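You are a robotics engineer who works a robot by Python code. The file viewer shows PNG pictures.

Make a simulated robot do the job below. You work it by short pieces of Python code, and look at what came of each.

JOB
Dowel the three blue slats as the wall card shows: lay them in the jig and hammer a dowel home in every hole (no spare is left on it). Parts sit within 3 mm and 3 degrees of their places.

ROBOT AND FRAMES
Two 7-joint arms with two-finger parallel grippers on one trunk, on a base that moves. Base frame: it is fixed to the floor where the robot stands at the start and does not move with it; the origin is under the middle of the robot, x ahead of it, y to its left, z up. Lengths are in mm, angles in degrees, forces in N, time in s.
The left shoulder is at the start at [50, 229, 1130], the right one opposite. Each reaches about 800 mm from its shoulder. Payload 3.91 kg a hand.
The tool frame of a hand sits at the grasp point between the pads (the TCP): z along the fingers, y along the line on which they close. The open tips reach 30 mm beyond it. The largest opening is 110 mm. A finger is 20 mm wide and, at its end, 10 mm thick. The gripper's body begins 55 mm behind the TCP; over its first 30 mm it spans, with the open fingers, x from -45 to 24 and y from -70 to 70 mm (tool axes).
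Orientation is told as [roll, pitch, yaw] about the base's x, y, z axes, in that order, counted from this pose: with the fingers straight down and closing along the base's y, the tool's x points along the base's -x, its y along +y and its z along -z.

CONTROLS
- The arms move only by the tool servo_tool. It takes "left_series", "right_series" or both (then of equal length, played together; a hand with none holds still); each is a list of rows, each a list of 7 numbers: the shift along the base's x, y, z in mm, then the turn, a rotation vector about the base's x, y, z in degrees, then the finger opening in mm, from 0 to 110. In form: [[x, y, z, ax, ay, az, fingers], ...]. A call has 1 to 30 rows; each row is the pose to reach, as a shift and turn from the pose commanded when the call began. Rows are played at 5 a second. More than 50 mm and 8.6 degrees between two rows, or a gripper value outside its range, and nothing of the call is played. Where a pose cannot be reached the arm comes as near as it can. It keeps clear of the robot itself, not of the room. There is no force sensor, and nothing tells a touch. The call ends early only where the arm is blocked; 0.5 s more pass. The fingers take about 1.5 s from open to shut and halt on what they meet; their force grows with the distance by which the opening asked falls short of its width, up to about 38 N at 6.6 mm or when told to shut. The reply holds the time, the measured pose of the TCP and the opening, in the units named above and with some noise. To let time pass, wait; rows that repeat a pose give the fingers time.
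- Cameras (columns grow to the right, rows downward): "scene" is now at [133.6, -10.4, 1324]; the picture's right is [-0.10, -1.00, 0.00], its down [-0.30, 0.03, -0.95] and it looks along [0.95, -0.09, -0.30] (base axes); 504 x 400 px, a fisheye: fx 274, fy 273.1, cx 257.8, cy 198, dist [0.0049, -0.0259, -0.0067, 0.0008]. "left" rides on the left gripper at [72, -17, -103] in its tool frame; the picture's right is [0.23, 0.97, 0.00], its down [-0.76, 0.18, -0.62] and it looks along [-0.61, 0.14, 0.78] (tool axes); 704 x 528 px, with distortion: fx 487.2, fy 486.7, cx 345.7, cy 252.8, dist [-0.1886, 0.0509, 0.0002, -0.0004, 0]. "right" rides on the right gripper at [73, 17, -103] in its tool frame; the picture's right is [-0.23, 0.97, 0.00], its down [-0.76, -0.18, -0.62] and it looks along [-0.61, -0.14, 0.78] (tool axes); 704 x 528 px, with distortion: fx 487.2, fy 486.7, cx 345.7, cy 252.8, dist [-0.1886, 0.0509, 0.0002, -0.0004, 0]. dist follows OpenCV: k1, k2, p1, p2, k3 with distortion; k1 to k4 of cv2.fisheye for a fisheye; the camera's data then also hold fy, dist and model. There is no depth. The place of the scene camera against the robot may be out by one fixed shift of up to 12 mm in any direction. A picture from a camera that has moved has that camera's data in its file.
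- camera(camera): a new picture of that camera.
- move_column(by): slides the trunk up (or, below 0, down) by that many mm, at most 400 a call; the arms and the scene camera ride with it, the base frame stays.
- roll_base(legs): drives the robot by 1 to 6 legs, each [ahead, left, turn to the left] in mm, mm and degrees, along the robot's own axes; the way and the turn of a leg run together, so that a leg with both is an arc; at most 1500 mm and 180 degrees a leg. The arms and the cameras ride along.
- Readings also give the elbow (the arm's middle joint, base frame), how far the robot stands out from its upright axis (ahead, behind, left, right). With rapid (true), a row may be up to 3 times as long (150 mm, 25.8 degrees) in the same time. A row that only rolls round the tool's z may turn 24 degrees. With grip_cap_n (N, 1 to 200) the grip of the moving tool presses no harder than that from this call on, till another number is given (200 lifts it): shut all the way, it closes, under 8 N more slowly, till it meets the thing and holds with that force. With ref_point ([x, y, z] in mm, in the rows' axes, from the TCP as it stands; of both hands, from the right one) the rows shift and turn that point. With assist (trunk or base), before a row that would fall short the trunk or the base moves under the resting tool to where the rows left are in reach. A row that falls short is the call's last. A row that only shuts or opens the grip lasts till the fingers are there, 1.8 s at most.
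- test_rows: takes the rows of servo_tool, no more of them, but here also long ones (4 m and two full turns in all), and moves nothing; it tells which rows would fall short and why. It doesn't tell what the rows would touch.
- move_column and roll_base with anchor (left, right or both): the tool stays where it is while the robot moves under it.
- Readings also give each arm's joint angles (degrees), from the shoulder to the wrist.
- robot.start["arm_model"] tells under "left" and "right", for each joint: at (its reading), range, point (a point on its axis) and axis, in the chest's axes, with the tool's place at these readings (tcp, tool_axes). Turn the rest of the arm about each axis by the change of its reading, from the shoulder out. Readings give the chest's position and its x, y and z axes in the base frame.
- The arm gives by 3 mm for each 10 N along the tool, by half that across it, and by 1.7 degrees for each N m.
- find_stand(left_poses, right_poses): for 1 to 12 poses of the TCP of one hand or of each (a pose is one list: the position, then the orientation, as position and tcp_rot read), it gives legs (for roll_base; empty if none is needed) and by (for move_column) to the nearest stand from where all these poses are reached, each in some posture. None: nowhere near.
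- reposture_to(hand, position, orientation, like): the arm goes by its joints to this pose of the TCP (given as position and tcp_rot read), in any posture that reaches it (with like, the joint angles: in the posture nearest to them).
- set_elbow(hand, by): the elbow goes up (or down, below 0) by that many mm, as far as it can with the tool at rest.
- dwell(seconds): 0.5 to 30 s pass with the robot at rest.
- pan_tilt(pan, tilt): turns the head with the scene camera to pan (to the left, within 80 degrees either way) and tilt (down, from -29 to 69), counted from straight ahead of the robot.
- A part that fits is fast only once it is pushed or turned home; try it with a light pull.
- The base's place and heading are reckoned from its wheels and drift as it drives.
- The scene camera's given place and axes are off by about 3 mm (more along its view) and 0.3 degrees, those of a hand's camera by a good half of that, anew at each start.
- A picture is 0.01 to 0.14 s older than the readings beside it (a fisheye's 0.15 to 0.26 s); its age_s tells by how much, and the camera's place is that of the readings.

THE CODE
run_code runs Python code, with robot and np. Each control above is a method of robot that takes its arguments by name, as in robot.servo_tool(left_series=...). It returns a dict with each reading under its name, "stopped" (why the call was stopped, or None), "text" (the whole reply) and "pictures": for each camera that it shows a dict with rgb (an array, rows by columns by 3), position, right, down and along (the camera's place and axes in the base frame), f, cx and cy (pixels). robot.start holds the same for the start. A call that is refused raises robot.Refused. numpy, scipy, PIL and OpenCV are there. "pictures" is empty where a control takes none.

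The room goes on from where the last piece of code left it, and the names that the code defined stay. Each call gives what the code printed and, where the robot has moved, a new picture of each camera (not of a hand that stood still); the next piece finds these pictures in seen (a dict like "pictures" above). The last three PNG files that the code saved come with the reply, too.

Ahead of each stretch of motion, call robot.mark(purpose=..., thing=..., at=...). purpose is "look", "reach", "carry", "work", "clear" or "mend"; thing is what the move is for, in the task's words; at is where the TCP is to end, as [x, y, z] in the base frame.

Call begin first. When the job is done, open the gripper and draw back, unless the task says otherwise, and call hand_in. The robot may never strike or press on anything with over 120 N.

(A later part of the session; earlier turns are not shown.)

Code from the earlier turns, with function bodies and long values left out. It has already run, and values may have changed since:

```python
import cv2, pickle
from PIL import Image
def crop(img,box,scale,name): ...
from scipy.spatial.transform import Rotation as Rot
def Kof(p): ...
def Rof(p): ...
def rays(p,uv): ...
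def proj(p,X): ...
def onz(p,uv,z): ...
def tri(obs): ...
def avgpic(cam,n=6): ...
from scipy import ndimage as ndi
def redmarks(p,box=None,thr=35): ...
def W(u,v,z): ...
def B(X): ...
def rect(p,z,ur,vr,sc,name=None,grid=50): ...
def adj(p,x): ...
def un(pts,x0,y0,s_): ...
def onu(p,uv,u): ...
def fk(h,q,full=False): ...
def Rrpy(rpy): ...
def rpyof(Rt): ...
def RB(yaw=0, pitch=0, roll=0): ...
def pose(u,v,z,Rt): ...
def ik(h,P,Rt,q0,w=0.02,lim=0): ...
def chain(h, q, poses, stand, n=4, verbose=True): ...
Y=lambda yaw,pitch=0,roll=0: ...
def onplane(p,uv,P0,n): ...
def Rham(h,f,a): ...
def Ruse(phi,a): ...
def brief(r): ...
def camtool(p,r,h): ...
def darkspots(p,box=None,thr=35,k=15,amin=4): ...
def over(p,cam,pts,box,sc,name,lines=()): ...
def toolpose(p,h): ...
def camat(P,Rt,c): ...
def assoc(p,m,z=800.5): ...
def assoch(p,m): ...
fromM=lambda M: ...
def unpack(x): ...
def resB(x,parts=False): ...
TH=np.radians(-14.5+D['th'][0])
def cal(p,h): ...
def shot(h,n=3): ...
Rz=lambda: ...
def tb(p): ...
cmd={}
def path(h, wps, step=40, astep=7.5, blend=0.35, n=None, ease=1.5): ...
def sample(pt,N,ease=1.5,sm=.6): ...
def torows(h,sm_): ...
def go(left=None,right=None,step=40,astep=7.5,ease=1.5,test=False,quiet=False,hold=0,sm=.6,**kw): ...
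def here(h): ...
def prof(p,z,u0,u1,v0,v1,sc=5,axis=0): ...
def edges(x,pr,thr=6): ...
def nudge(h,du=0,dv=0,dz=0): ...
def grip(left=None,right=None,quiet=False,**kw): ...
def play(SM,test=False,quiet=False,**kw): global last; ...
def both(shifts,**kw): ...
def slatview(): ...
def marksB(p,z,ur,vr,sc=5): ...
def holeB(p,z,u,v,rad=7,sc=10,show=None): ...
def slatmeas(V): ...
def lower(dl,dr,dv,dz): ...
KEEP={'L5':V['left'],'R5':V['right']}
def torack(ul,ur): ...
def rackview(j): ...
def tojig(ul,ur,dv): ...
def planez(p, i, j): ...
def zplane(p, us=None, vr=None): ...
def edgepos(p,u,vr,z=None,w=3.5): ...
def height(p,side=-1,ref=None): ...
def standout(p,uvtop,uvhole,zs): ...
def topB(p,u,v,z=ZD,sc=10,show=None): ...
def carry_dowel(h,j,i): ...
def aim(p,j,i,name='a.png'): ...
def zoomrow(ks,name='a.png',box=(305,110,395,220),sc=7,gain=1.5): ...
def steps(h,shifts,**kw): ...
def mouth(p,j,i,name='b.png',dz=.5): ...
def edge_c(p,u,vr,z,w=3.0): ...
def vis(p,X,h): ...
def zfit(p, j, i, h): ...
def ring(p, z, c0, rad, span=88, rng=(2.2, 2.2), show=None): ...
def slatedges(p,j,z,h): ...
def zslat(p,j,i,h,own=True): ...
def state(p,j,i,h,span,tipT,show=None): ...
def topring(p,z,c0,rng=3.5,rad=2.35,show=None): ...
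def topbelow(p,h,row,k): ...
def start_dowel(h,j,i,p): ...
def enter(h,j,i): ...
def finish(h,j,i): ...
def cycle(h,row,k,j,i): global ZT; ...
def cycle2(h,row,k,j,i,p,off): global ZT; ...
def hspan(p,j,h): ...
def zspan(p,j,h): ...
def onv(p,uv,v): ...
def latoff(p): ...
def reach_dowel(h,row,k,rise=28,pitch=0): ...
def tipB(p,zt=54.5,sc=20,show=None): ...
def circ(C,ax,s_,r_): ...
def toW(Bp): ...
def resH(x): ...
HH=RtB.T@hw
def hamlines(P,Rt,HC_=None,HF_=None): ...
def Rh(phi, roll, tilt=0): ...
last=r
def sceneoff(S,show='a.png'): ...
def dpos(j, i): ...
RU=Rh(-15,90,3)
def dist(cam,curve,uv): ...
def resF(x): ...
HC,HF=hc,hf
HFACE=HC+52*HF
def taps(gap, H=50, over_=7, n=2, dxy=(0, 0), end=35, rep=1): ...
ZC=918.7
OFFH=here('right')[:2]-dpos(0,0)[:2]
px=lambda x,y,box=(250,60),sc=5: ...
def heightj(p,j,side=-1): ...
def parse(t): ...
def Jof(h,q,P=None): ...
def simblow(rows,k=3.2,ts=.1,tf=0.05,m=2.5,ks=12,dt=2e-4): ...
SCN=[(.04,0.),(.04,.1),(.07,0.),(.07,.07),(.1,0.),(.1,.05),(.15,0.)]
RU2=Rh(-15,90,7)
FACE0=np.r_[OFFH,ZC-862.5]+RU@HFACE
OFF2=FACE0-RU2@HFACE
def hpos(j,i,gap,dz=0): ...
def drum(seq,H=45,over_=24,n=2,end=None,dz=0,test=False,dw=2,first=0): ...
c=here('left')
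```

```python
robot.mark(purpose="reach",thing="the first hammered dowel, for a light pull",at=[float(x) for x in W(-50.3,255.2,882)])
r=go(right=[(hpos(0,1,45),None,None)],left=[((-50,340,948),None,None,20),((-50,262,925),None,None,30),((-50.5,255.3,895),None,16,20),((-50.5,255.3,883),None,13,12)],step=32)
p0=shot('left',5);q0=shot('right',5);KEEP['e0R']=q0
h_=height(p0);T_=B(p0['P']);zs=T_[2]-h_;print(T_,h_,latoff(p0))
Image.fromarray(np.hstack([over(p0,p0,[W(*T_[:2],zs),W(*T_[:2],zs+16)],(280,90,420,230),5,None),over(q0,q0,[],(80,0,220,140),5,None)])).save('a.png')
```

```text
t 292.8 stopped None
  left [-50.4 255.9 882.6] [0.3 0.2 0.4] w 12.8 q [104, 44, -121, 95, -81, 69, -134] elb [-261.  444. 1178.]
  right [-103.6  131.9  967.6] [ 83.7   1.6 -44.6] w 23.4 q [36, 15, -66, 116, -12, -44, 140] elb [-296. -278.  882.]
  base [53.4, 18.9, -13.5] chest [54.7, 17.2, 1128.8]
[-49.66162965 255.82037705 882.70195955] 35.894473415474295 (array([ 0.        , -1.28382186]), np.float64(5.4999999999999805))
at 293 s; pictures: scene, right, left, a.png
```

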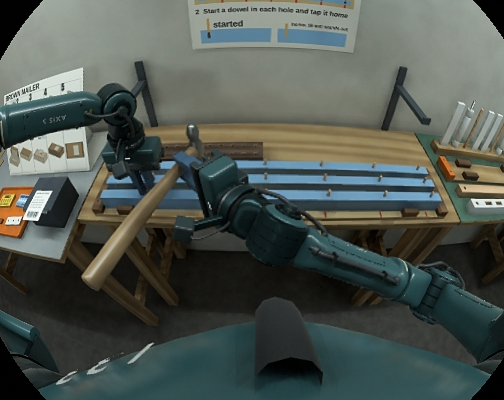

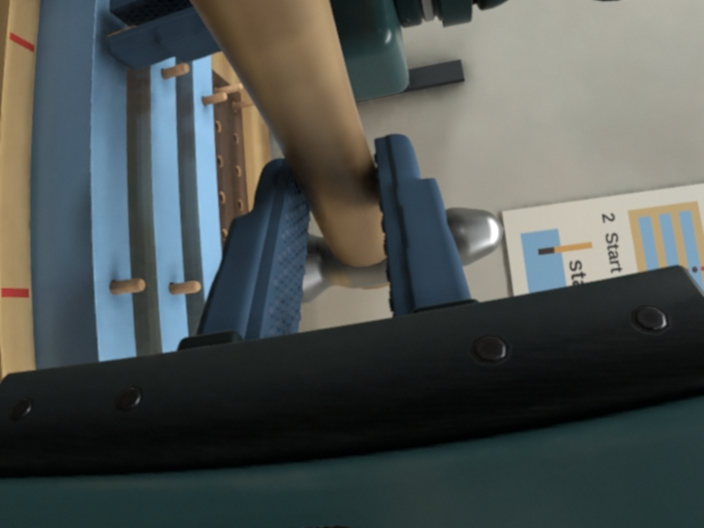

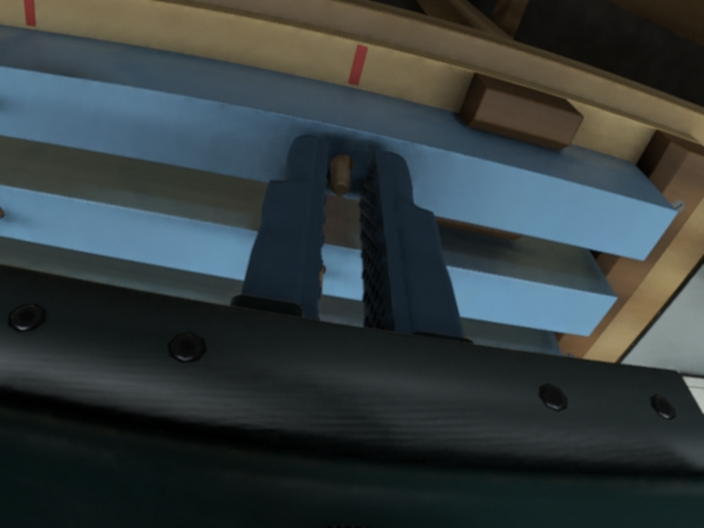

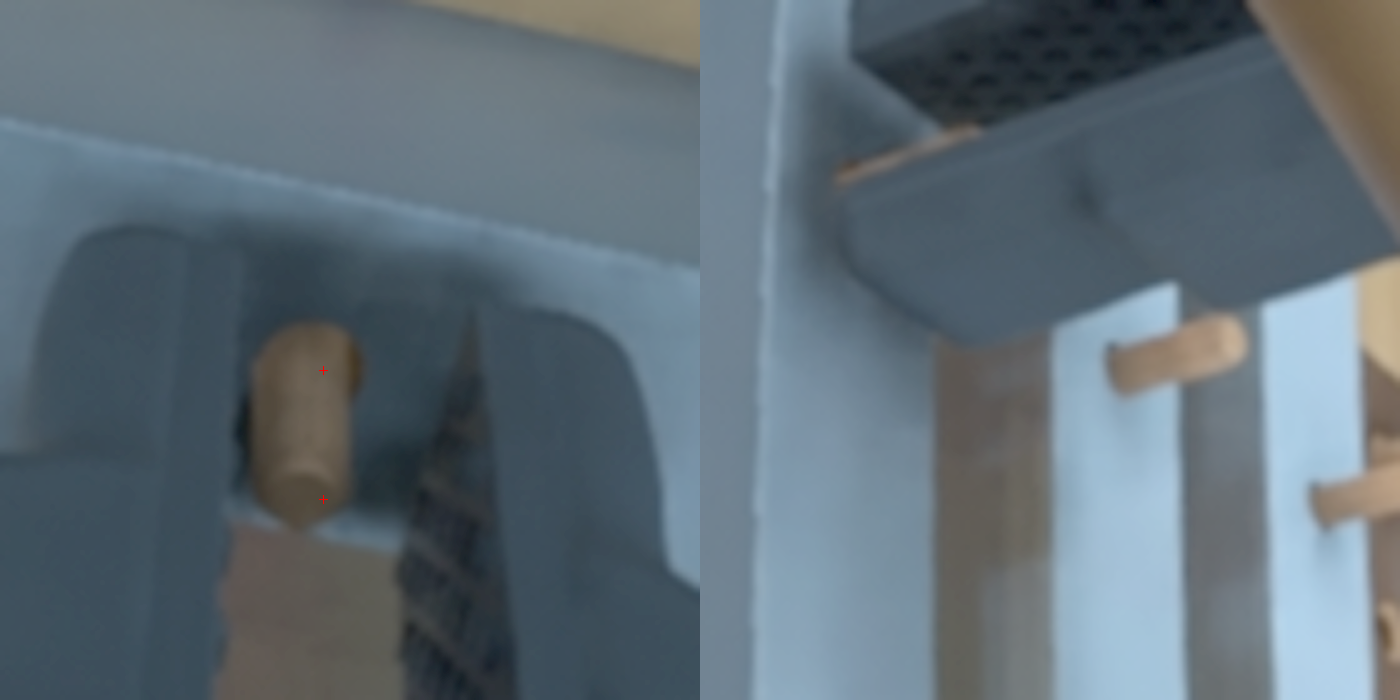

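```python
robot.mark(purpose="work",thing="very light pull on the hammered dowel",at=[float(x) for x in W(*nudge('left',0,-1,1.3))])
c=nudge('left',0,-.9,0)
r=play({'left':[(W(*c),cmd['left'][1],9.),(W(*c),cmd['left'][1],4.)]},quiet=True)
p1=shot('left',5);q1=shot('right')
r=steps('left',[(0,0,1.3)]);brief(r)
p2=shot('left',5);q2=shot('right');print([np.round(height(p),2) for p in (p0,p1,p2)])
Image.fromarray(np.vstack([np.hstack([over(p,p,[],(315,130,385,210),7,None) for p in (p0,p1,p2)]),np.hstack([over(q,q,[],(85,0,155,80),7,None) for q in (q0,q1,q2)])])).save('a.png')
```

```text
t 294.9 stopped None
  left [-49.9 253.9 885.7] [ 0.3 -0.1  0.2] w 4.1 q [105, 44, -121, 95, -81, 69, -134] elb [-258.  440. 1180.]
  right [-103.2  132.1  967.6] [ 83.7   1.6 -44.6] w 23.4 q [36, 15, -66, 116, -12, -44, 140] elb [-296. -278.  882.]
  base [53.4, 18.9, -13.5] chest [54.7, 17.3, 1128.8]
[np.float64(35.89), np.float64(36.26), np.float64(37.64)]
at 295 s; pictures: scene, left, a.png
```

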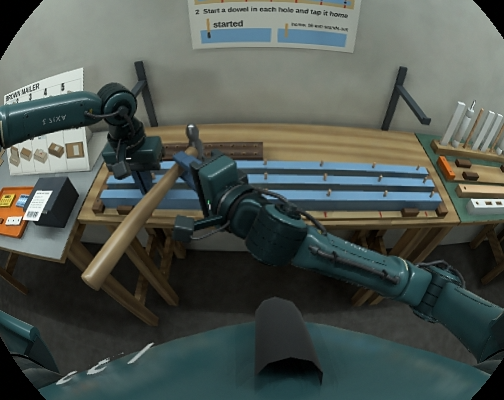

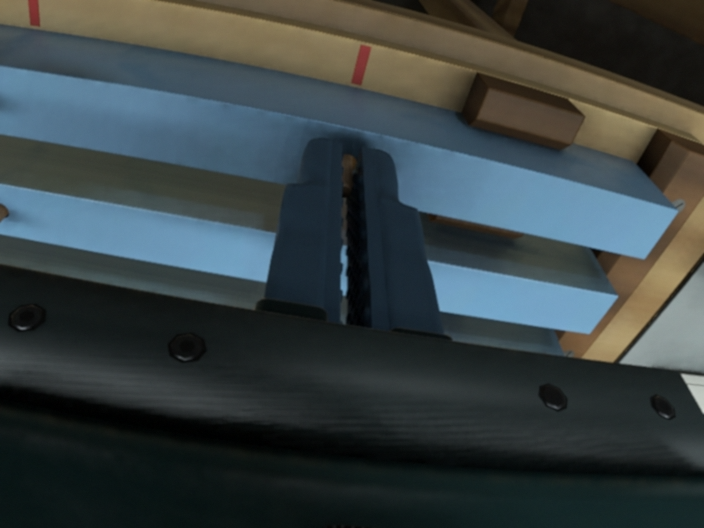

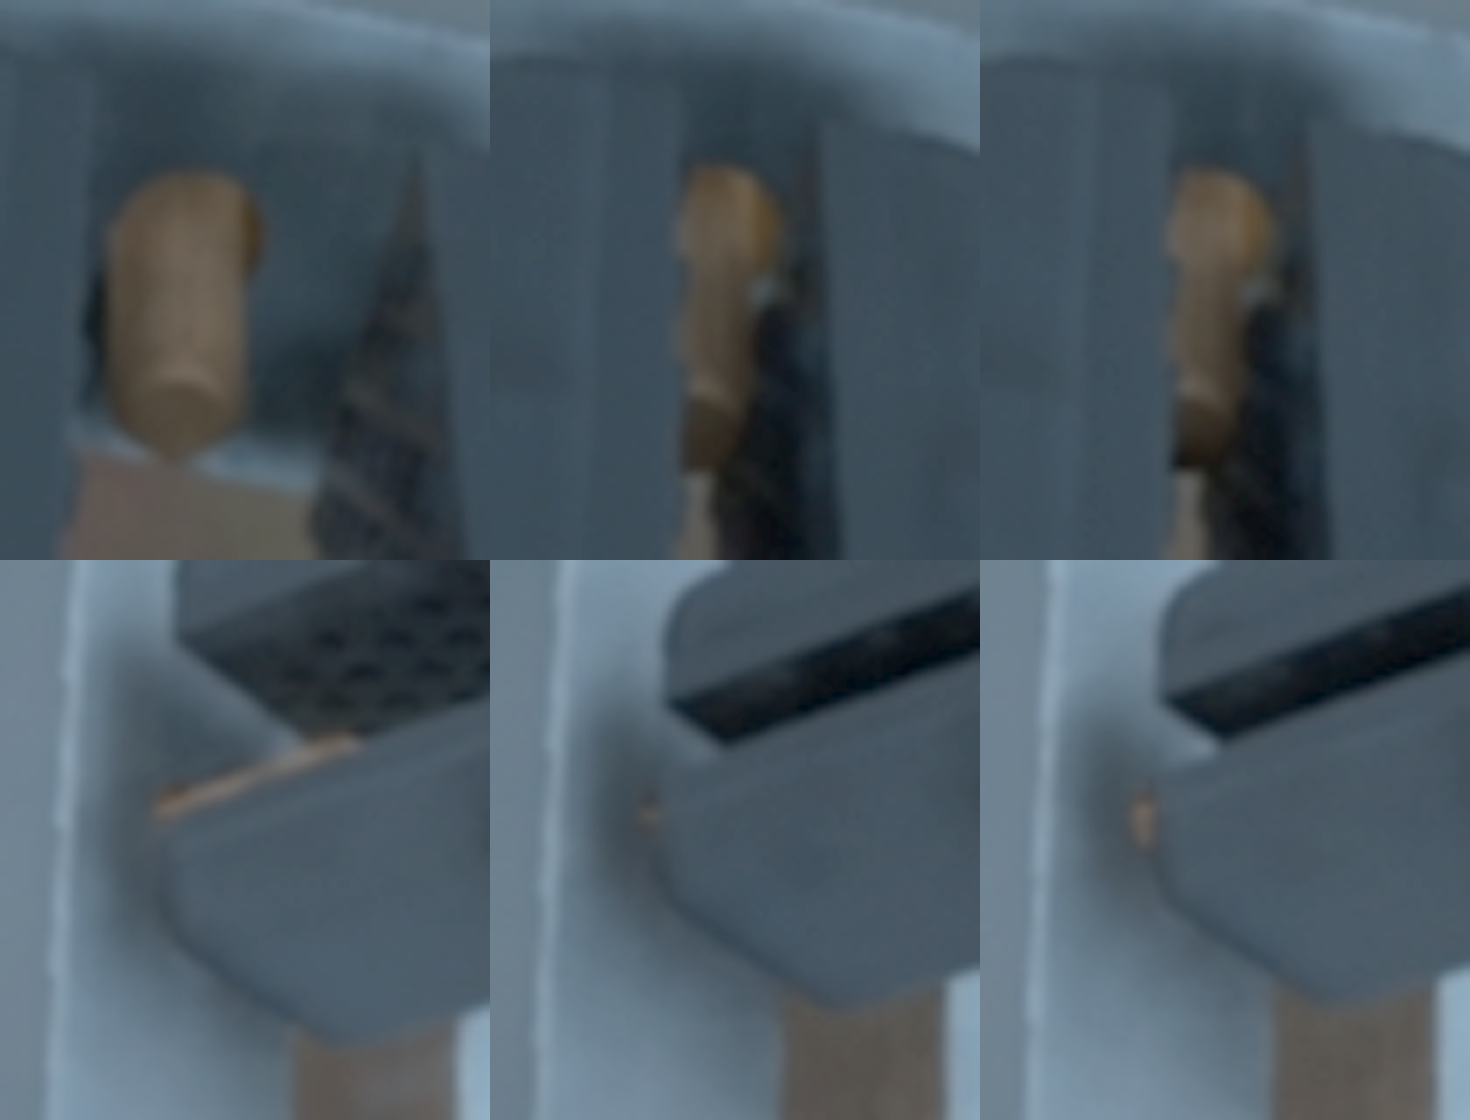

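```python
r=steps('left',[(0,0,2.0)]);brief(r)
p3=shot('left',5);q3=shot('right',5);print([np.round(height(p),2) for p in (p0,p1,p2,p3)])
Image.fromarray(np.vstack([np.hstack([over(p,p,[],(315,130,385,210),7,None) for p in (p1,p2,p3)]),np.hstack([over(q,q,[],(85,0,155,80),7,None) for q in (q1,q2,q3)])])).save('a.png')
Image.fromarray(np.vstack([over(p,p,[],(400,60,704,300),2.2,None) for p in (p1,p3)])).save('b.png')
```

```text
t 295.4 stopped None
  left [-49.7 254.4 886.2] [0.1 0.  0.2] w 4.1 q [105, 44, -120, 95, -81, 69, -134] elb [-259.  441. 1180.]
  right [-103.3  131.9  967.6] [ 83.8   1.6 -44.6] w 23.4 q [36, 15, -66, 116, -12, -44, 140] elb [-296. -278.  882.]
  base [53.3, 18.9, -13.5] chest [54.6, 17.2, 1128.8]
[np.float64(35.89), np.float64(36.26), np.float64(37.64), np.float64(38.71)]
at 295 s; pictures: scene, a.png, b.png
```

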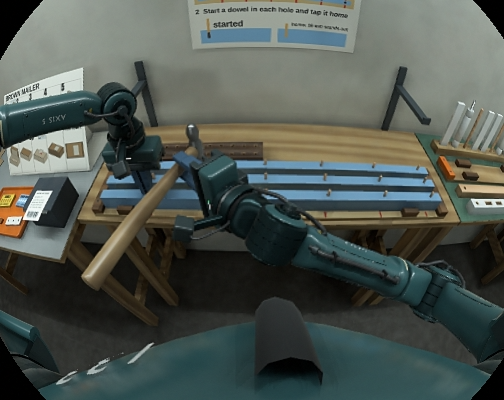

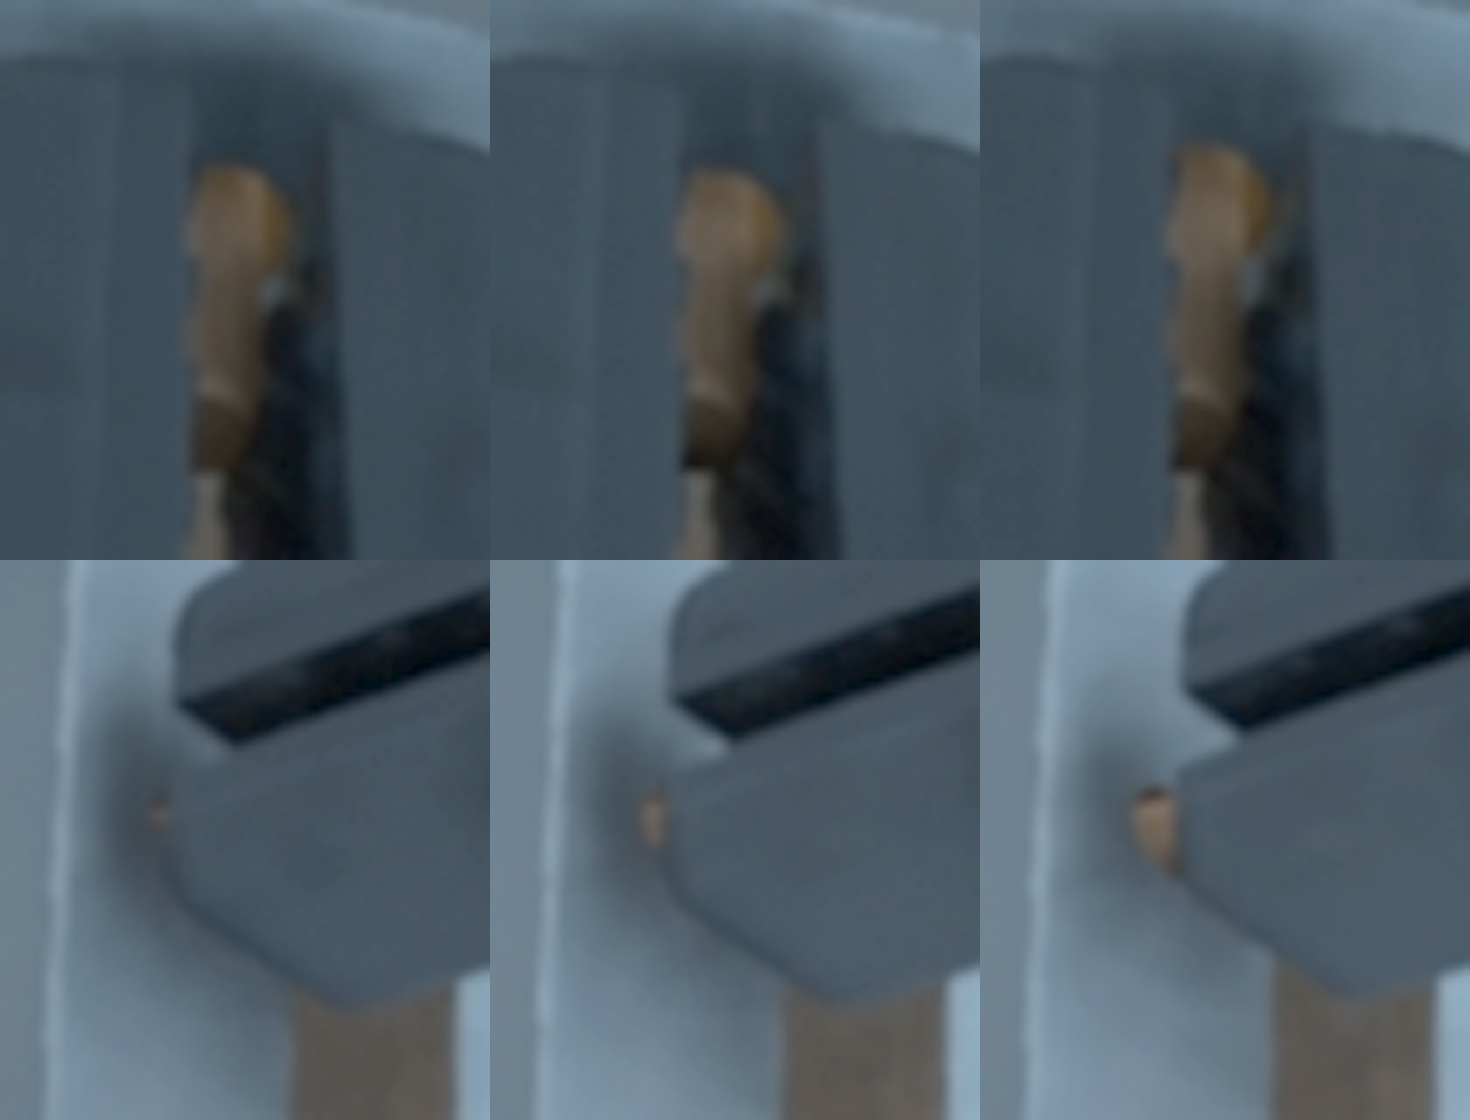

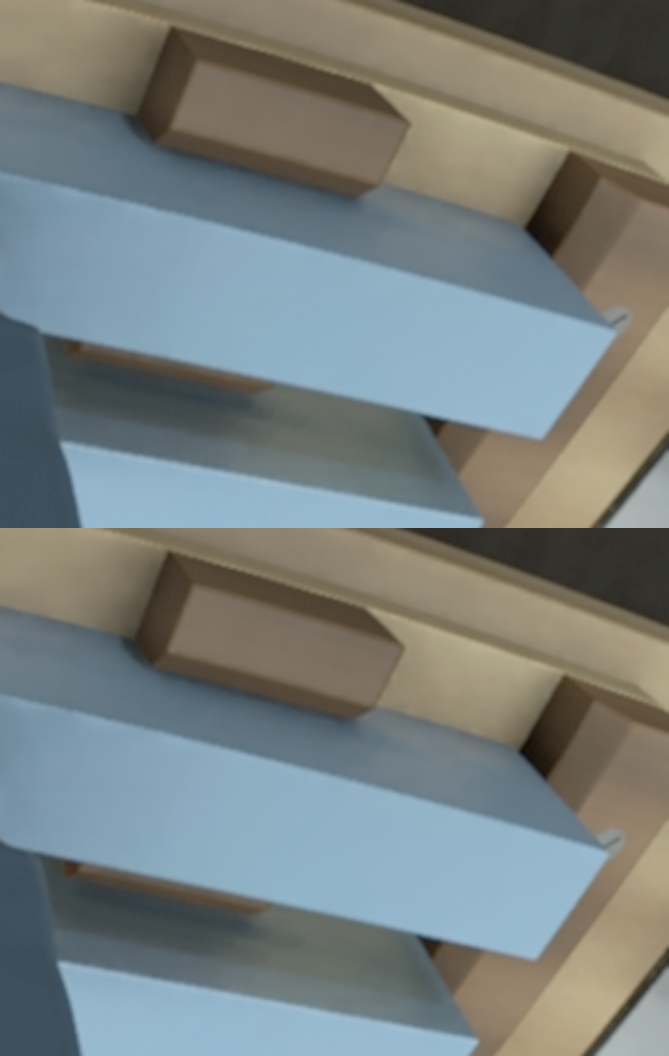

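```python
ims=[]
for k in ['Lh6','Lh9']+[k for k in KEEP if k.startswith('in')]:
    p=KEEP[k];c=over(p,p,[],(305,120,395,220),3,None)
    cv2.putText(c,k+' %.1f'%p['P'][2],(3,14),0,.5,(255,255,0),1);ims.append(c)
while len(ims)%6: ims.append(ims[0]*0)
Image.fromarray(np.vstack([np.hstack(ims[i*6:i*6+6]) for i in range(len(ims)//6)])).save('a.png')
```

```text
at 295 s; pictures: a.png
```

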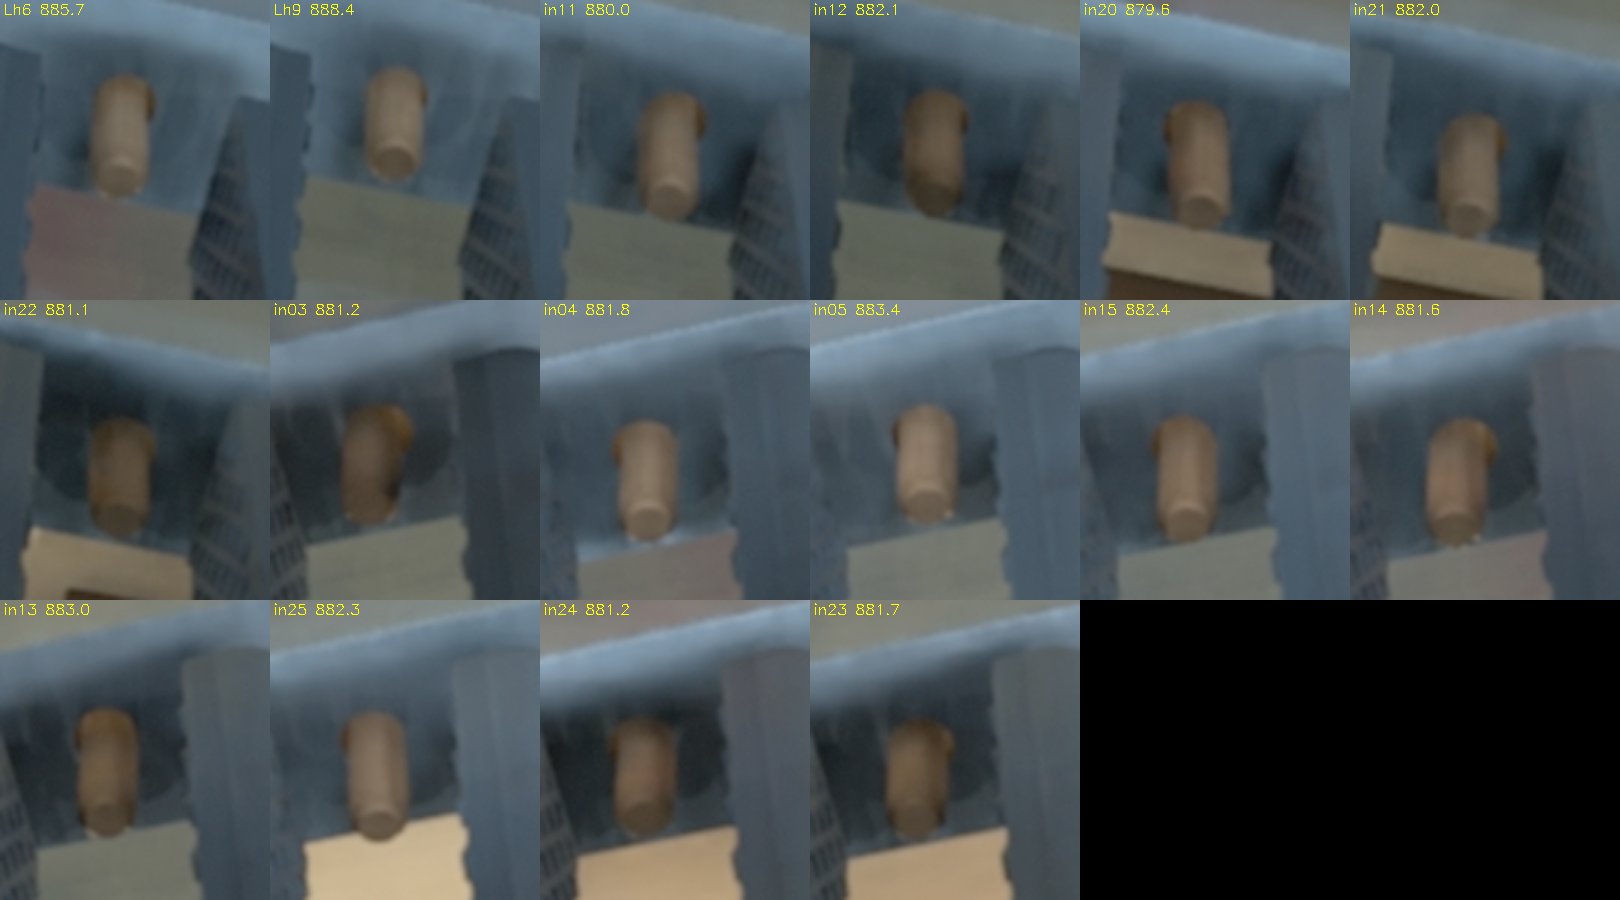

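```python
def simv(ROWS,k,ts,tf,m,ks,dt=5e-4):
    ROWS=np.array(ROWS,float)/1e3;k*=1e3;ks*=1e3;c=k*ts;cs=.3*2*np.sqrt(ks*m)
    n=ROWS.shape[1];x=ROWS[:,0].copy();af=x.copy();v=0*x;Fm=0*x;vc=0*x;hit=x>9
    for t in np.arange(0,(n+.5)*.2,dt):
        i=min(int(t/.2),n-2);a=min(t/.2-i,1);ai=ROWS[:,i]*(1-a)+ROWS[:,i+1]*a
        af+=(ai-af)*dt/max(tf,dt)
        f=np.where(x<0,np.maximum(0,-ks*x-cs*v*np.minimum(1,-x/5e-4)),0)
        new=(x<0)&~hit;vc[new]=-v[new];hit|=new
        v+=(k*(af-x)-c*v+f)/m*dt;x+=v*dt;Fm=np.maximum(Fm,f)
    return vc,Fm
G=[(H,-a,-b,H) for H in (40,50,60,70,80,100) for a in range(20,56,4) for b in range(-20,30,4) if H+a<=150]
soft=[(.04,.1),(.07,.07),(.1,0.),(.1,.05),(.07,.04)]
R1=[simv(G,3.2,ts,tf,2.5,12) for ts,tf in soft];R2=[simv(G,3.2,ts,tf,2.5,12) for ts,tf in ((.04,0.),(.07,0.))]
V=np.array([r_[0] for r_ in R1]);F=np.array([r_[1] for r_ in R1]);Fs=np.array([r_[1] for r_ in R2])
for lim,lims in ((62,75),(66,85),(72,95)):
    ok=(F.max(0)<lim)&(Fs.max(0)<lims);sc=np.where(ok,V.min(0)+.3*V.mean(0),0)
    for i in np.argsort(-sc)[:3]: print(lim,G[i],np.round(V[:,i],2),np.round(F[:,i]),np.round(Fs[:,i]))
```

```text
62 (50, -28, -16, 50) [0.26 0.26 0.29 0.23 0.32] [42. 50. 60. 54. 59.] [73. 70.]
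62 (40, -28, -16, 40) [0.26 0.25 0.29 0.23 0.3 ] [44. 51. 62. 55. 60.] [71. 70.]
62 (50, -28, -12, 50) [0.26 0.25 0.29 0.22 0.32] [39. 47. 57. 50. 58.] [73. 70.]
66 (60, -32, -12, 60) [0.3  0.29 0.33 0.25 0.37] [44. 52. 64. 55. 65.] [84. 79.]
66 (50, -32, -8, 50) [0.29 0.28 0.33 0.25 0.35] [43. 51. 64. 54. 64.] [80. 79.]
66 (60, -32, -8, 60) [0.29 0.28 0.33 0.25 0.37] [43. 50. 61. 51. 64.] [84. 79.]
72 (60, -36, -8, 60) [0.33 0.32 0.37 0.28 0.4 ] [48. 56. 71. 59. 72.] [91. 89.]
72 (70, -32, -24, 70) [0.32 0.31 0.34 0.28 0.39] [55. 63. 71. 66. 71.] [91. 82.]
72 (60, -36, -4, 60) [0.32 0.31 0.37 0.27 0.4 ] [47. 54. 69. 56. 71.] [91. 88.]
at 295 s; pictures: none, as the robot has not moved
```

```python
def peen(p):
    g=cv2.GaussianBlur(p['rgb'].astype(float).mean(2),(0,0),1.2);y0,x0=195,478
    c=g[y0:y0+90,x0:x0+30];m=c>np.max(c)-12;yy,xx=np.nonzero(m);return np.array([xx.mean()+x0,yy.mean()+y0])
def peenT(p,y=None):
    uv=peen(p);d=p['Rt'].T@rays(p,uv[None])[0];C=p['Rt'].T@(p['position']-p['P']);y=(HC-49*HF)[1] if y is None else y
    return C+d*(y-C[1])/d[1],uv
for k in ('b0R','b2R','d0R','d1R','d2R'): print(k,[np.round(x,1) for x in peenT(KEEP[k])])
def drum(seq,H=60,prof=(-36,-8),n=2,dxy=(0,0),test=False):
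    P=here('right');rows=[];e=np.r_[dxy,0]
    for k,(j,i) in enumerate(seq):
        T=hpos(j,i,H)+e;m=max(1,int(np.ceil(np.linalg.norm((T-P)[:2])/47)))
        if np.linalg.norm(T-P)>2: rows+=[P+(T-P)*(a+1)/m for a in range(m)]+([T] if (m>1 or k==0) else [])
        for b in range(n):
            rows+=[hpos(j,i,z)+e for z in prof]
            if b<n-1: rows+=[T,T]
        P=T;rows+=[P]
    rows+=[P]
    SM={'right':[(W(*r_),cmd['right'][1],cmd['right'][2]) for r_ in rows]}
    if test: print(len(rows));return rows
    assert len(rows)<=30
    return play(SM,False,False,rapid=True)
robot.mark(purpose="clear",thing="the front slat's first dowel",at=[float(x) for x in W(-50.3,395,955)])
r=grip(left=16,quiet=True)
c=here('left')
r=go(left=[((c[0],c[1],905),None,None,14),((c[0],300,935),None,None),((-50.3,395,955),None,18)],step=34,quiet=True)
robot.mark(purpose="work",thing="hammer the front slat's first dowel home",at=[float(x) for x in W(*hpos(0,0,60))])
r=drum([(0,0)],n=2,dxy=(0,2))
KEEP['f1R']=shot('right',4);KEEP['f1L']=shot('left',4);print([np.round(x,1) for x in peenT(KEEP['f1R'])])
```

```text
b0R [array([-36.8,  48.5,  40.6]), array([494.1, 221.1])]
b2R [array([-39.8,  48.5,  42.8]), array([493.1, 224.2])]
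d0R [array([-41.1,  48.5,  42.7]), array([493.3, 227.1])]
d1R [array([-41.7,  48.5,  41.7]), array([494., 230.])]
d2R [array([-44.2,  48.5,  44. ]), array([492.8, 231.5])]
t 301.0 stopped None
  left [-49.6 394.  957.2] [0.2 0.  0.1] w 18.2 q [114, 59, -121, 88, -78, 81, -156] elb [-330.  497. 1189.]
  right [-105.3  259.3  980.6] [ 83.6   1.7 -44.6] w 23.3 q [39, -8, -69, 95, -18, -47, 141] elb [-286. -155.  896.]
  base [53.4, 18.9, -13.5] chest [54.0, 17.5, 1129.3]
[array([-45.8,  48.5,  41.8]), array([494.4, 238.3])]
at 301 s; pictures: scene, right, left
```

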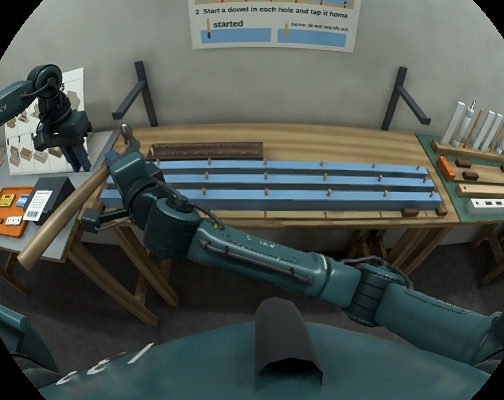

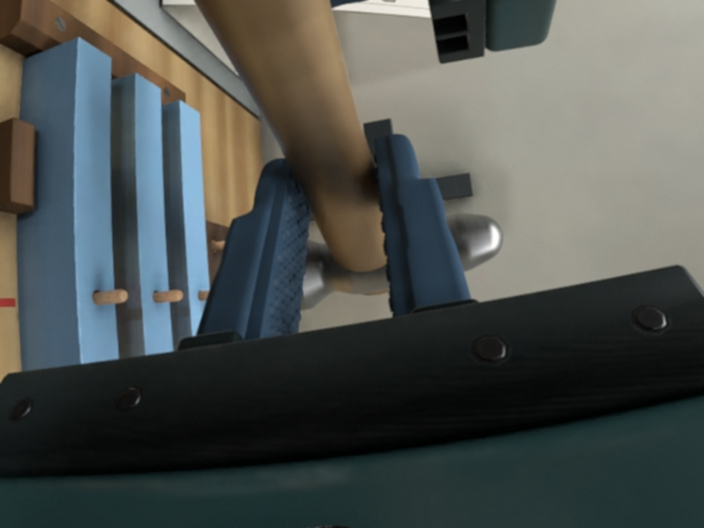

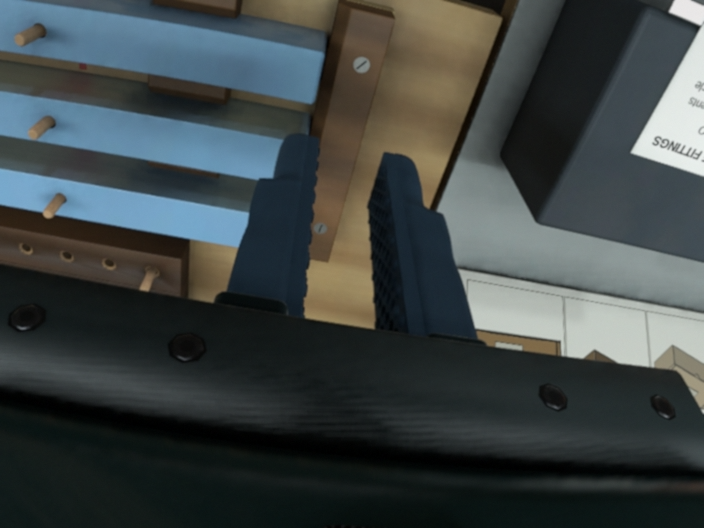

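```python
S=shot('scene',6);pR=KEEP['f1R']
print(HH,HC)
def hline(P,Rt,th=0,dc=(0,0,0)):
    R_=Rot.from_rotvec([0,np.radians(th),0]).as_matrix();g=np.array([0,0,21.8]);c=g+R_@(HC-g)+dc;hh=R_@HH
    return [np.array([P+Rt@(c-hh*s_) for s_ in np.linspace(0,290,12)])]
a=over(S,S,[],(0,100,200,300),5,None,sum([hline(pR['P'],pR['Rt'],t) for t in (0,-5,-10,-15)],[]))
Image.fromarray(a).save('a.png')
Image.fromarray(np.hstack([over(KEEP[k],KEEP[k],[],(160,0,520,320),2,None) for k in ('b0R','f1R')])).save('b.png')
```

```text
[-0.86759084 -0.00179779  0.49727548] [-39.60160125  -0.46913355  44.63951083]
at 301 s; pictures: a.png, b.png
```

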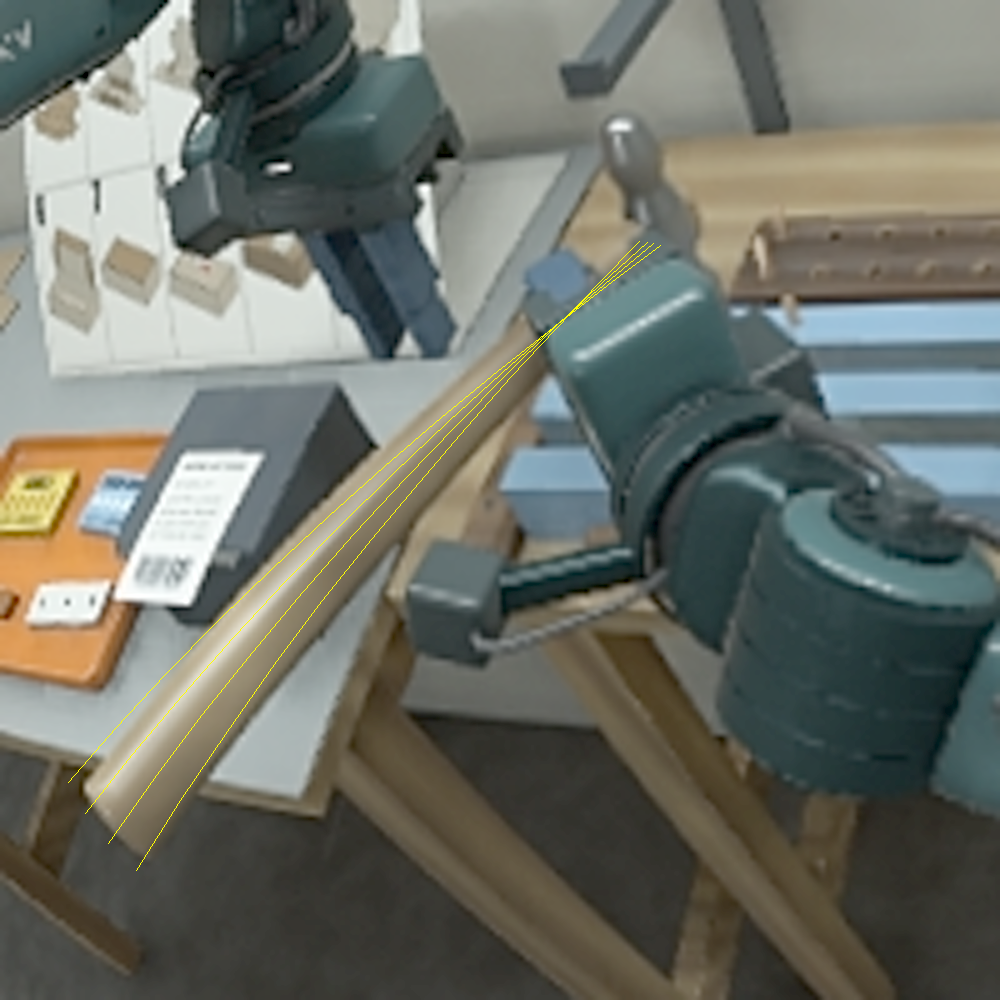

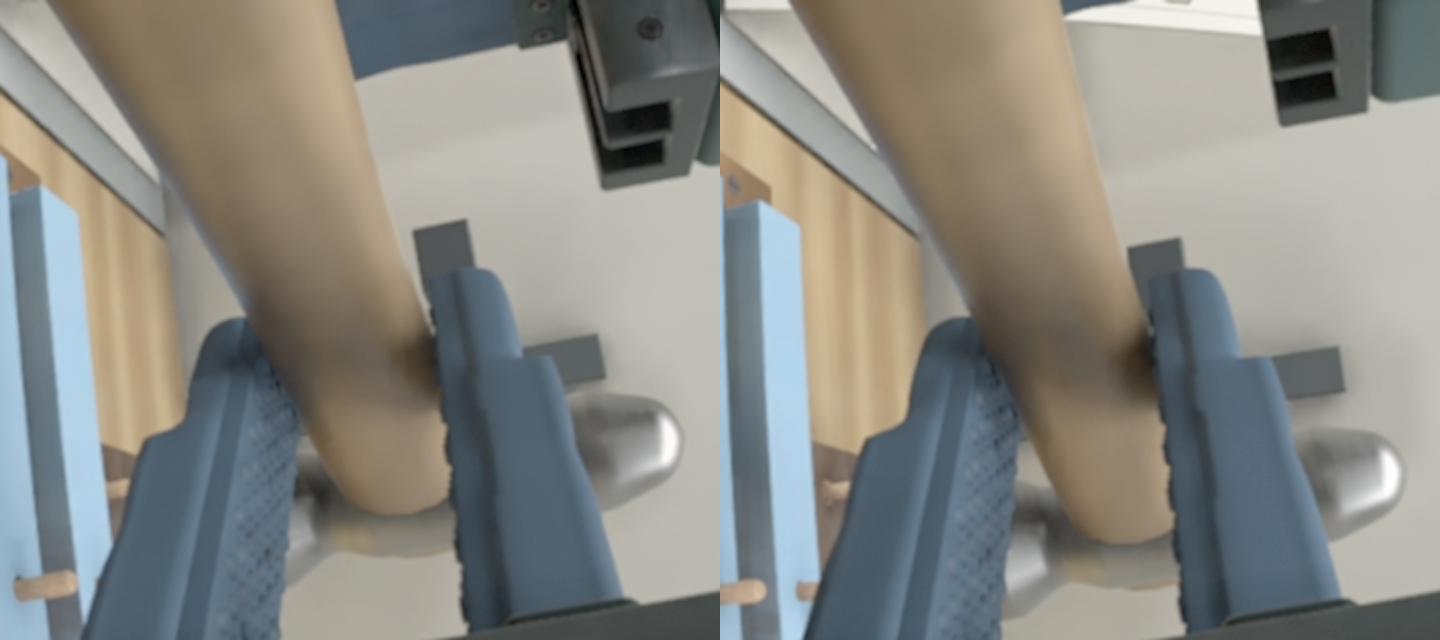

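```python
th=-7.5
def hgeom(th):
    R_=Rot.from_rotvec([0,np.radians(th),0]).as_matrix();g=np.array([0,0,21.8]);return g+R_@(HFACE-g),g+R_@(HC-g),R_@HH
print(hgeom(th))
q=np.array(last['right_joint angles']);stand=B(np.array(last['chest position']));print(stand)
A=Rot.from_euler('z',np.radians(-13.5)-TH).as_matrix();print(TH)
poses=[(j,i) for i in range(6) for j in ((0,1,2) if i%2==0 else (2,1,0))]
for (j,i) in poses:
    Pt=A.T@(hpos(j,i,0)-stand);Rt=A.T@RU2
    P0,R0_=fk('right',q)
    for t in np.linspace(0,1,5)[1:]: q,e=ik('right',P0+(Pt-P0)*t,Rt,q,lim=2)
    J,R_,p,pts=Jof('right',q);Jf=Jof('right',q,p+R_@hgeom(th)[0])[0][:3];o=[]
    for kp in ([1100,1100,830,830,310,310,50],[1000,1000,1000,1000,200,200,100]):
        C=Jf@np.diag(1/np.array(kp,float))@Jf.T*1000;d=A@C[:,2];o.append(np.round(np.r_[d[:2]/d[2],1/d[2]],2))
    print((j,i),np.round(q).astype(int),'%.1f'%e,o)
```

```text
(array([-44.20006682, -52.4316946 ,  39.01838042]), array([-42.24395845,  -0.46913355,  39.27506943]), array([-0.92507596, -0.00179779,  0.37977789]))
[-535.25732296    7.8643638  1129.3       ]
-0.25475530501773097
(0, 0) [ 33  -7 -70  90 -27 -39 145] 0.0 [array([0.08, 0.26, 1.37]), array([0.07, 0.32, 1.31])]
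(1, 0) [ 38  -7 -68  83 -23 -34 146] 0.0 [array([0.07, 0.29, 1.34]), array([0.06, 0.34, 1.29])]
(2, 0) [ 43  -9 -66  73 -20 -27 147] 0.0 [array([0.06, 0.32, 1.33]), array([0.05, 0.38, 1.28])]
(2, 1) [ 42  14 -66  95 -11 -28 146] 0.0 [array([0.17, 0.23, 1.33]), array([0.16, 0.29, 1.3 ])]
(1, 1) [ 37  15 -67 104 -15 -33 145] 0.0 [array([0.18, 0.21, 1.38]), array([0.17, 0.27, 1.34])]
(0, 1) [ 32  16 -68 112 -19 -39 145] 0.0 [array([0.18, 0.19, 1.43]), array([0.17, 0.26, 1.39])]
(0, 2) [ 28  40 -62 124 -15 -28 149] 0.0 [array([0.23, 0.18, 1.54]), array([0.22, 0.25, 1.54])]
(1, 2) [ 34  39 -63 116 -10 -24 149] 0.0 [array([0.24, 0.18, 1.46]), array([0.22, 0.25, 1.47])]
(2, 2) [ 41  36 -64 107  -6 -19 149] 0.0 [array([0.24, 0.18, 1.39]), array([0.22, 0.25, 1.4 ])]
(2, 3) [ 36  56 -58 109  -3  -2 153] 0.0 [array([0.3 , 0.15, 1.5 ]), array([0.27, 0.23, 1.56])]
(1, 3) [ 24  59 -50 118  -6  -5 153] 0.0 [array([0.29, 0.17, 1.62]), array([0.26, 0.25, 1.69])]
(0, 3) [ 10  61 -40 127 -10  -7 153] 0.0 [array([0.28, 0.19, 1.76]), array([0.25, 0.27, 1.85])]
(0, 4) [-23  72  -3 117  -3  18 153] 0.0 [array([0.35, 0.17, 1.92]), array([0.3 , 0.26, 2.03])]
(1, 4) [  1  71 -23 110  -9  19 161] 0.0 [array([0.36, 0.09, 1.75]), array([0.32, 0.16, 1.88])]
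(2, 4) [ 19  67 -36 101 -16  20 169] 0.0 [array([0.36, 0.03, 1.6 ]), array([0.34, 0.07, 1.72])]
(2, 5) [ 14  72 -29  82  -9  43 166] 0.0 [array([ 0.37, -0.04,  1.49]), array([0.33, 0.01, 1.52])]
(1, 5) [ -6  81 -19  91   7  42 152] 0.0 [array([0.41, 0.05, 1.6 ]), array([0.36, 0.12, 1.62])]
(0, 5) [-15  97 -29  98  39  50 126] 0.0 [array([0.5 , 0.14, 1.76]), array([0.43, 0.21, 1.67])]
at 301 s; pictures: none, as the robot has not moved
```

```python
DRIFT={0:(.07,.29),1:(.17,.24),2:(.23,.21),3:(.28,.2),4:(.33,.13),5:(.38,.07)}
def sethammer(th):
    global OFF2,TH_H
    TH_H=th;OFF2=np.array([0,-1,FACE0[2]])-RU2@hgeom(th)[0]
sethammer(-7.5);print(OFF2)
def drum(seq,H=60,prof=(-36,-8),n=2,kf=.7,test=False):
    P=here('right');rows=[]
    for k,(j,i) in enumerate(seq):
        at=lambda z: hpos(j,i,z)+np.r_[np.array(DRIFT[i])*kf*z,0]
        T=at(H);m=max(1,int(np.ceil(np.linalg.norm((T-P)[:2])/55)))
        if np.linalg.norm(T-P)>2: rows+=[P+(T-P)*(a+1)/m for a in range(m)]+([T] if (m>1 or k==0) else [])
        for b in range(n):
            rows+=[at(z) for z in prof]
            if b<n-1: rows+=[T,T]
        P=T;rows+=[P]
    rows+=[P]
    SM={'right':[(W(*r_),cmd['right'][1],cmd['right'][2]) for r_ in rows]}
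    if test: print(len(rows));return rows
    assert len(rows)<=30
    return play(SM,False,False,rapid=True)
def hth():
    p=shot('right',4);uv=peen(p);t=-(uv[1]-221.1)*7.5/17.2;print('peen',np.round(uv,1),'turn %.1f'%t);return t,p
robot.mark(purpose="work",thing="hammer the first dowels of the middle and back slats home",at=[float(x) for x in W(*hpos(2,0,60))])
r=drum([(1,0),(2,0)])
t,p=hth();KEEP['f2R']=p;KEEP['f2L']=shot('left',4)
Image.fromarray(np.vstack([over(KEEP[k],KEEP[k],[],(0,0,400,270),2.2,None) for k in ('f1L','f2L')])).save('a.png')
```

```text
[-54.36936609   6.18227488  60.51069905]
t 305.0 stopped None
  left [-49.8 394.  957.4] [0.2 0.  0.1] w 18.2 q [114, 59, -121, 88, -78, 81, -156] elb [-330.  497. 1189.]
  right [-10.3 276.3 980.4] [ 83.4   1.6 -44.8] w 23.0 q [49, -13, -65, 73, -11, -33, 141] elb [-250. -130.  941.]
  base [53.4, 18.8, -13.5] chest [53.7, 17.5, 1129.5]
peen [493.  243.2] turn -9.7
at 305 s; pictures: scene, right, a.png
```

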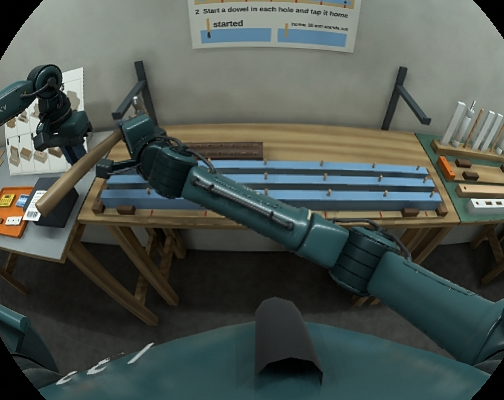

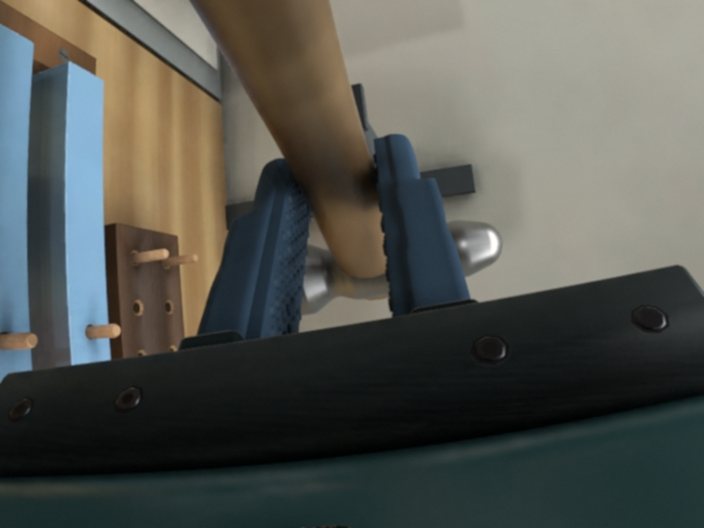

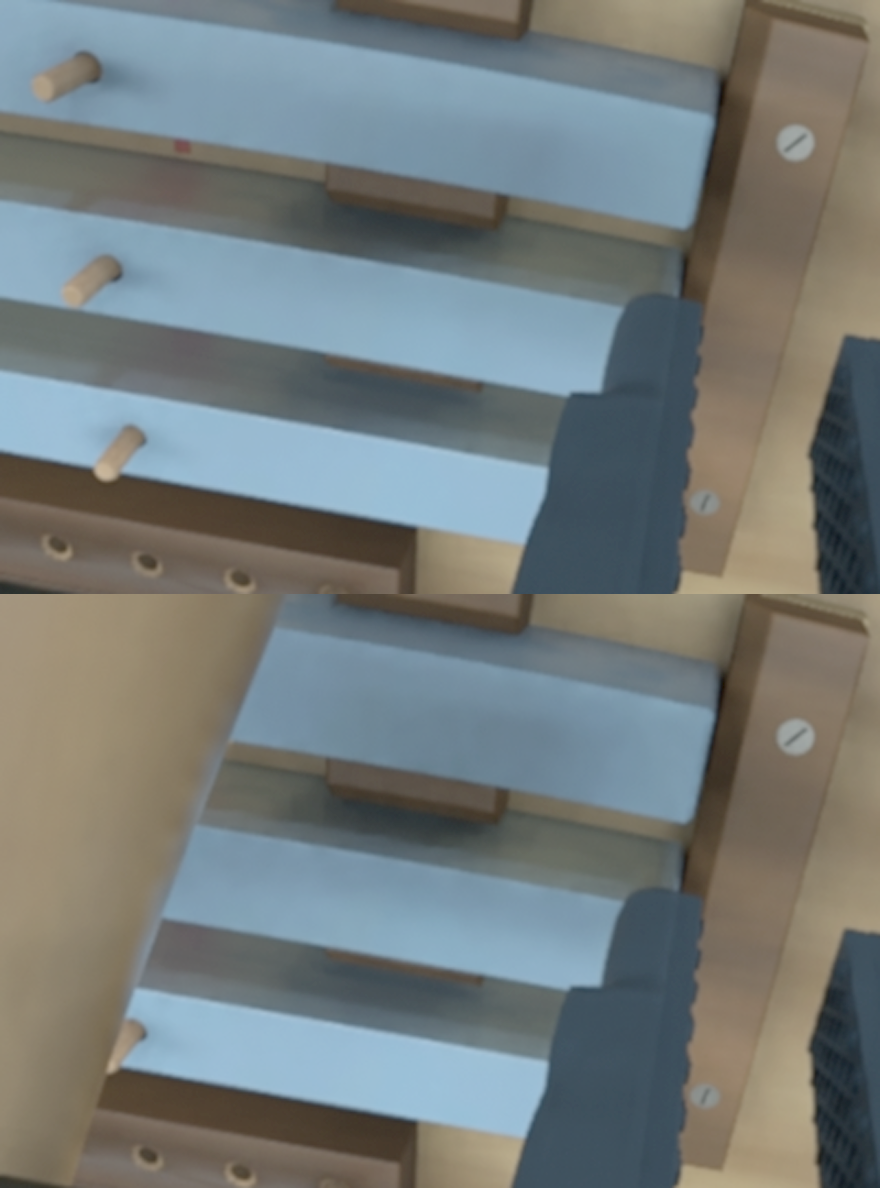

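```python
S=shot('scene',6);pR=KEEP['f2R'];KEEP['f2S']=S
a=over(S,S,[],(20,90,200,240),6,None,sum([hline(pR['P'],pR['Rt'],t) for t in (0,-5,-10,-15)],[]))
Image.fromarray(a).save('a.png')
Image.fromarray(np.hstack([over(KEEP[k],KEEP[k],[],(160,0,520,330),2,None) for k in ('f1R','f2R')])).save('b.png')
def hedges(p,ys=(4,30,60,90,120)):
    im=p['rgb'].astype(float);w=ndi.gaussian_filter((im[...,0]-im[...,2])/(im.sum(2)+30),1.0);g=ndi.gaussian_filter(im,(1,1,0));o=[]
    for y in ys:
        xl=int(185+y*.6);xr=int(328+y*.27);G=np.abs(np.gradient(g[y],axis=0)).sum(1)
        def pk(a,b):
            i=np.argmax(G[a:b])+a;u,v,w_=G[i-1:i+2];return i+.5*(u-w_)/(u-2*v+w_)
        o.append((round(pk(xl-14,xl+18),1),round(pk(xr-10,xr+10),1)))
    return np.array(o)
for k in ('b0R','d0R','d2R','f1R','f2R'): print(k,hedges(KEEP[k]).tolist())
```

```text
b0R [[185.1, 327.6], [202.6, 334.2], [222.3, 341.6], [239.7, 349.1], [261.1, 366.4]]
d0R [[186.7, 328.4], [203.3, 334.9], [208.1, 342.6], [237.8, 348.9], [261.4, 357.5]]
d2R [[192.3, 327.5], [209.8, 333.9], [209.5, 347.1], [246.2, 351.8], [263.5, 368.9]]
f1R [[195.7, 330.3], [211.9, 336.5], [229.8, 343.0], [225.7, 350.2], [256.3, 358.2]]
f2R [[191.4, 329.6], [207.6, 335.6], [217.0, 343.2], [244.8, 352.2], [262.7, 360.1]]
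at 305 s; pictures: a.png, b.png
```

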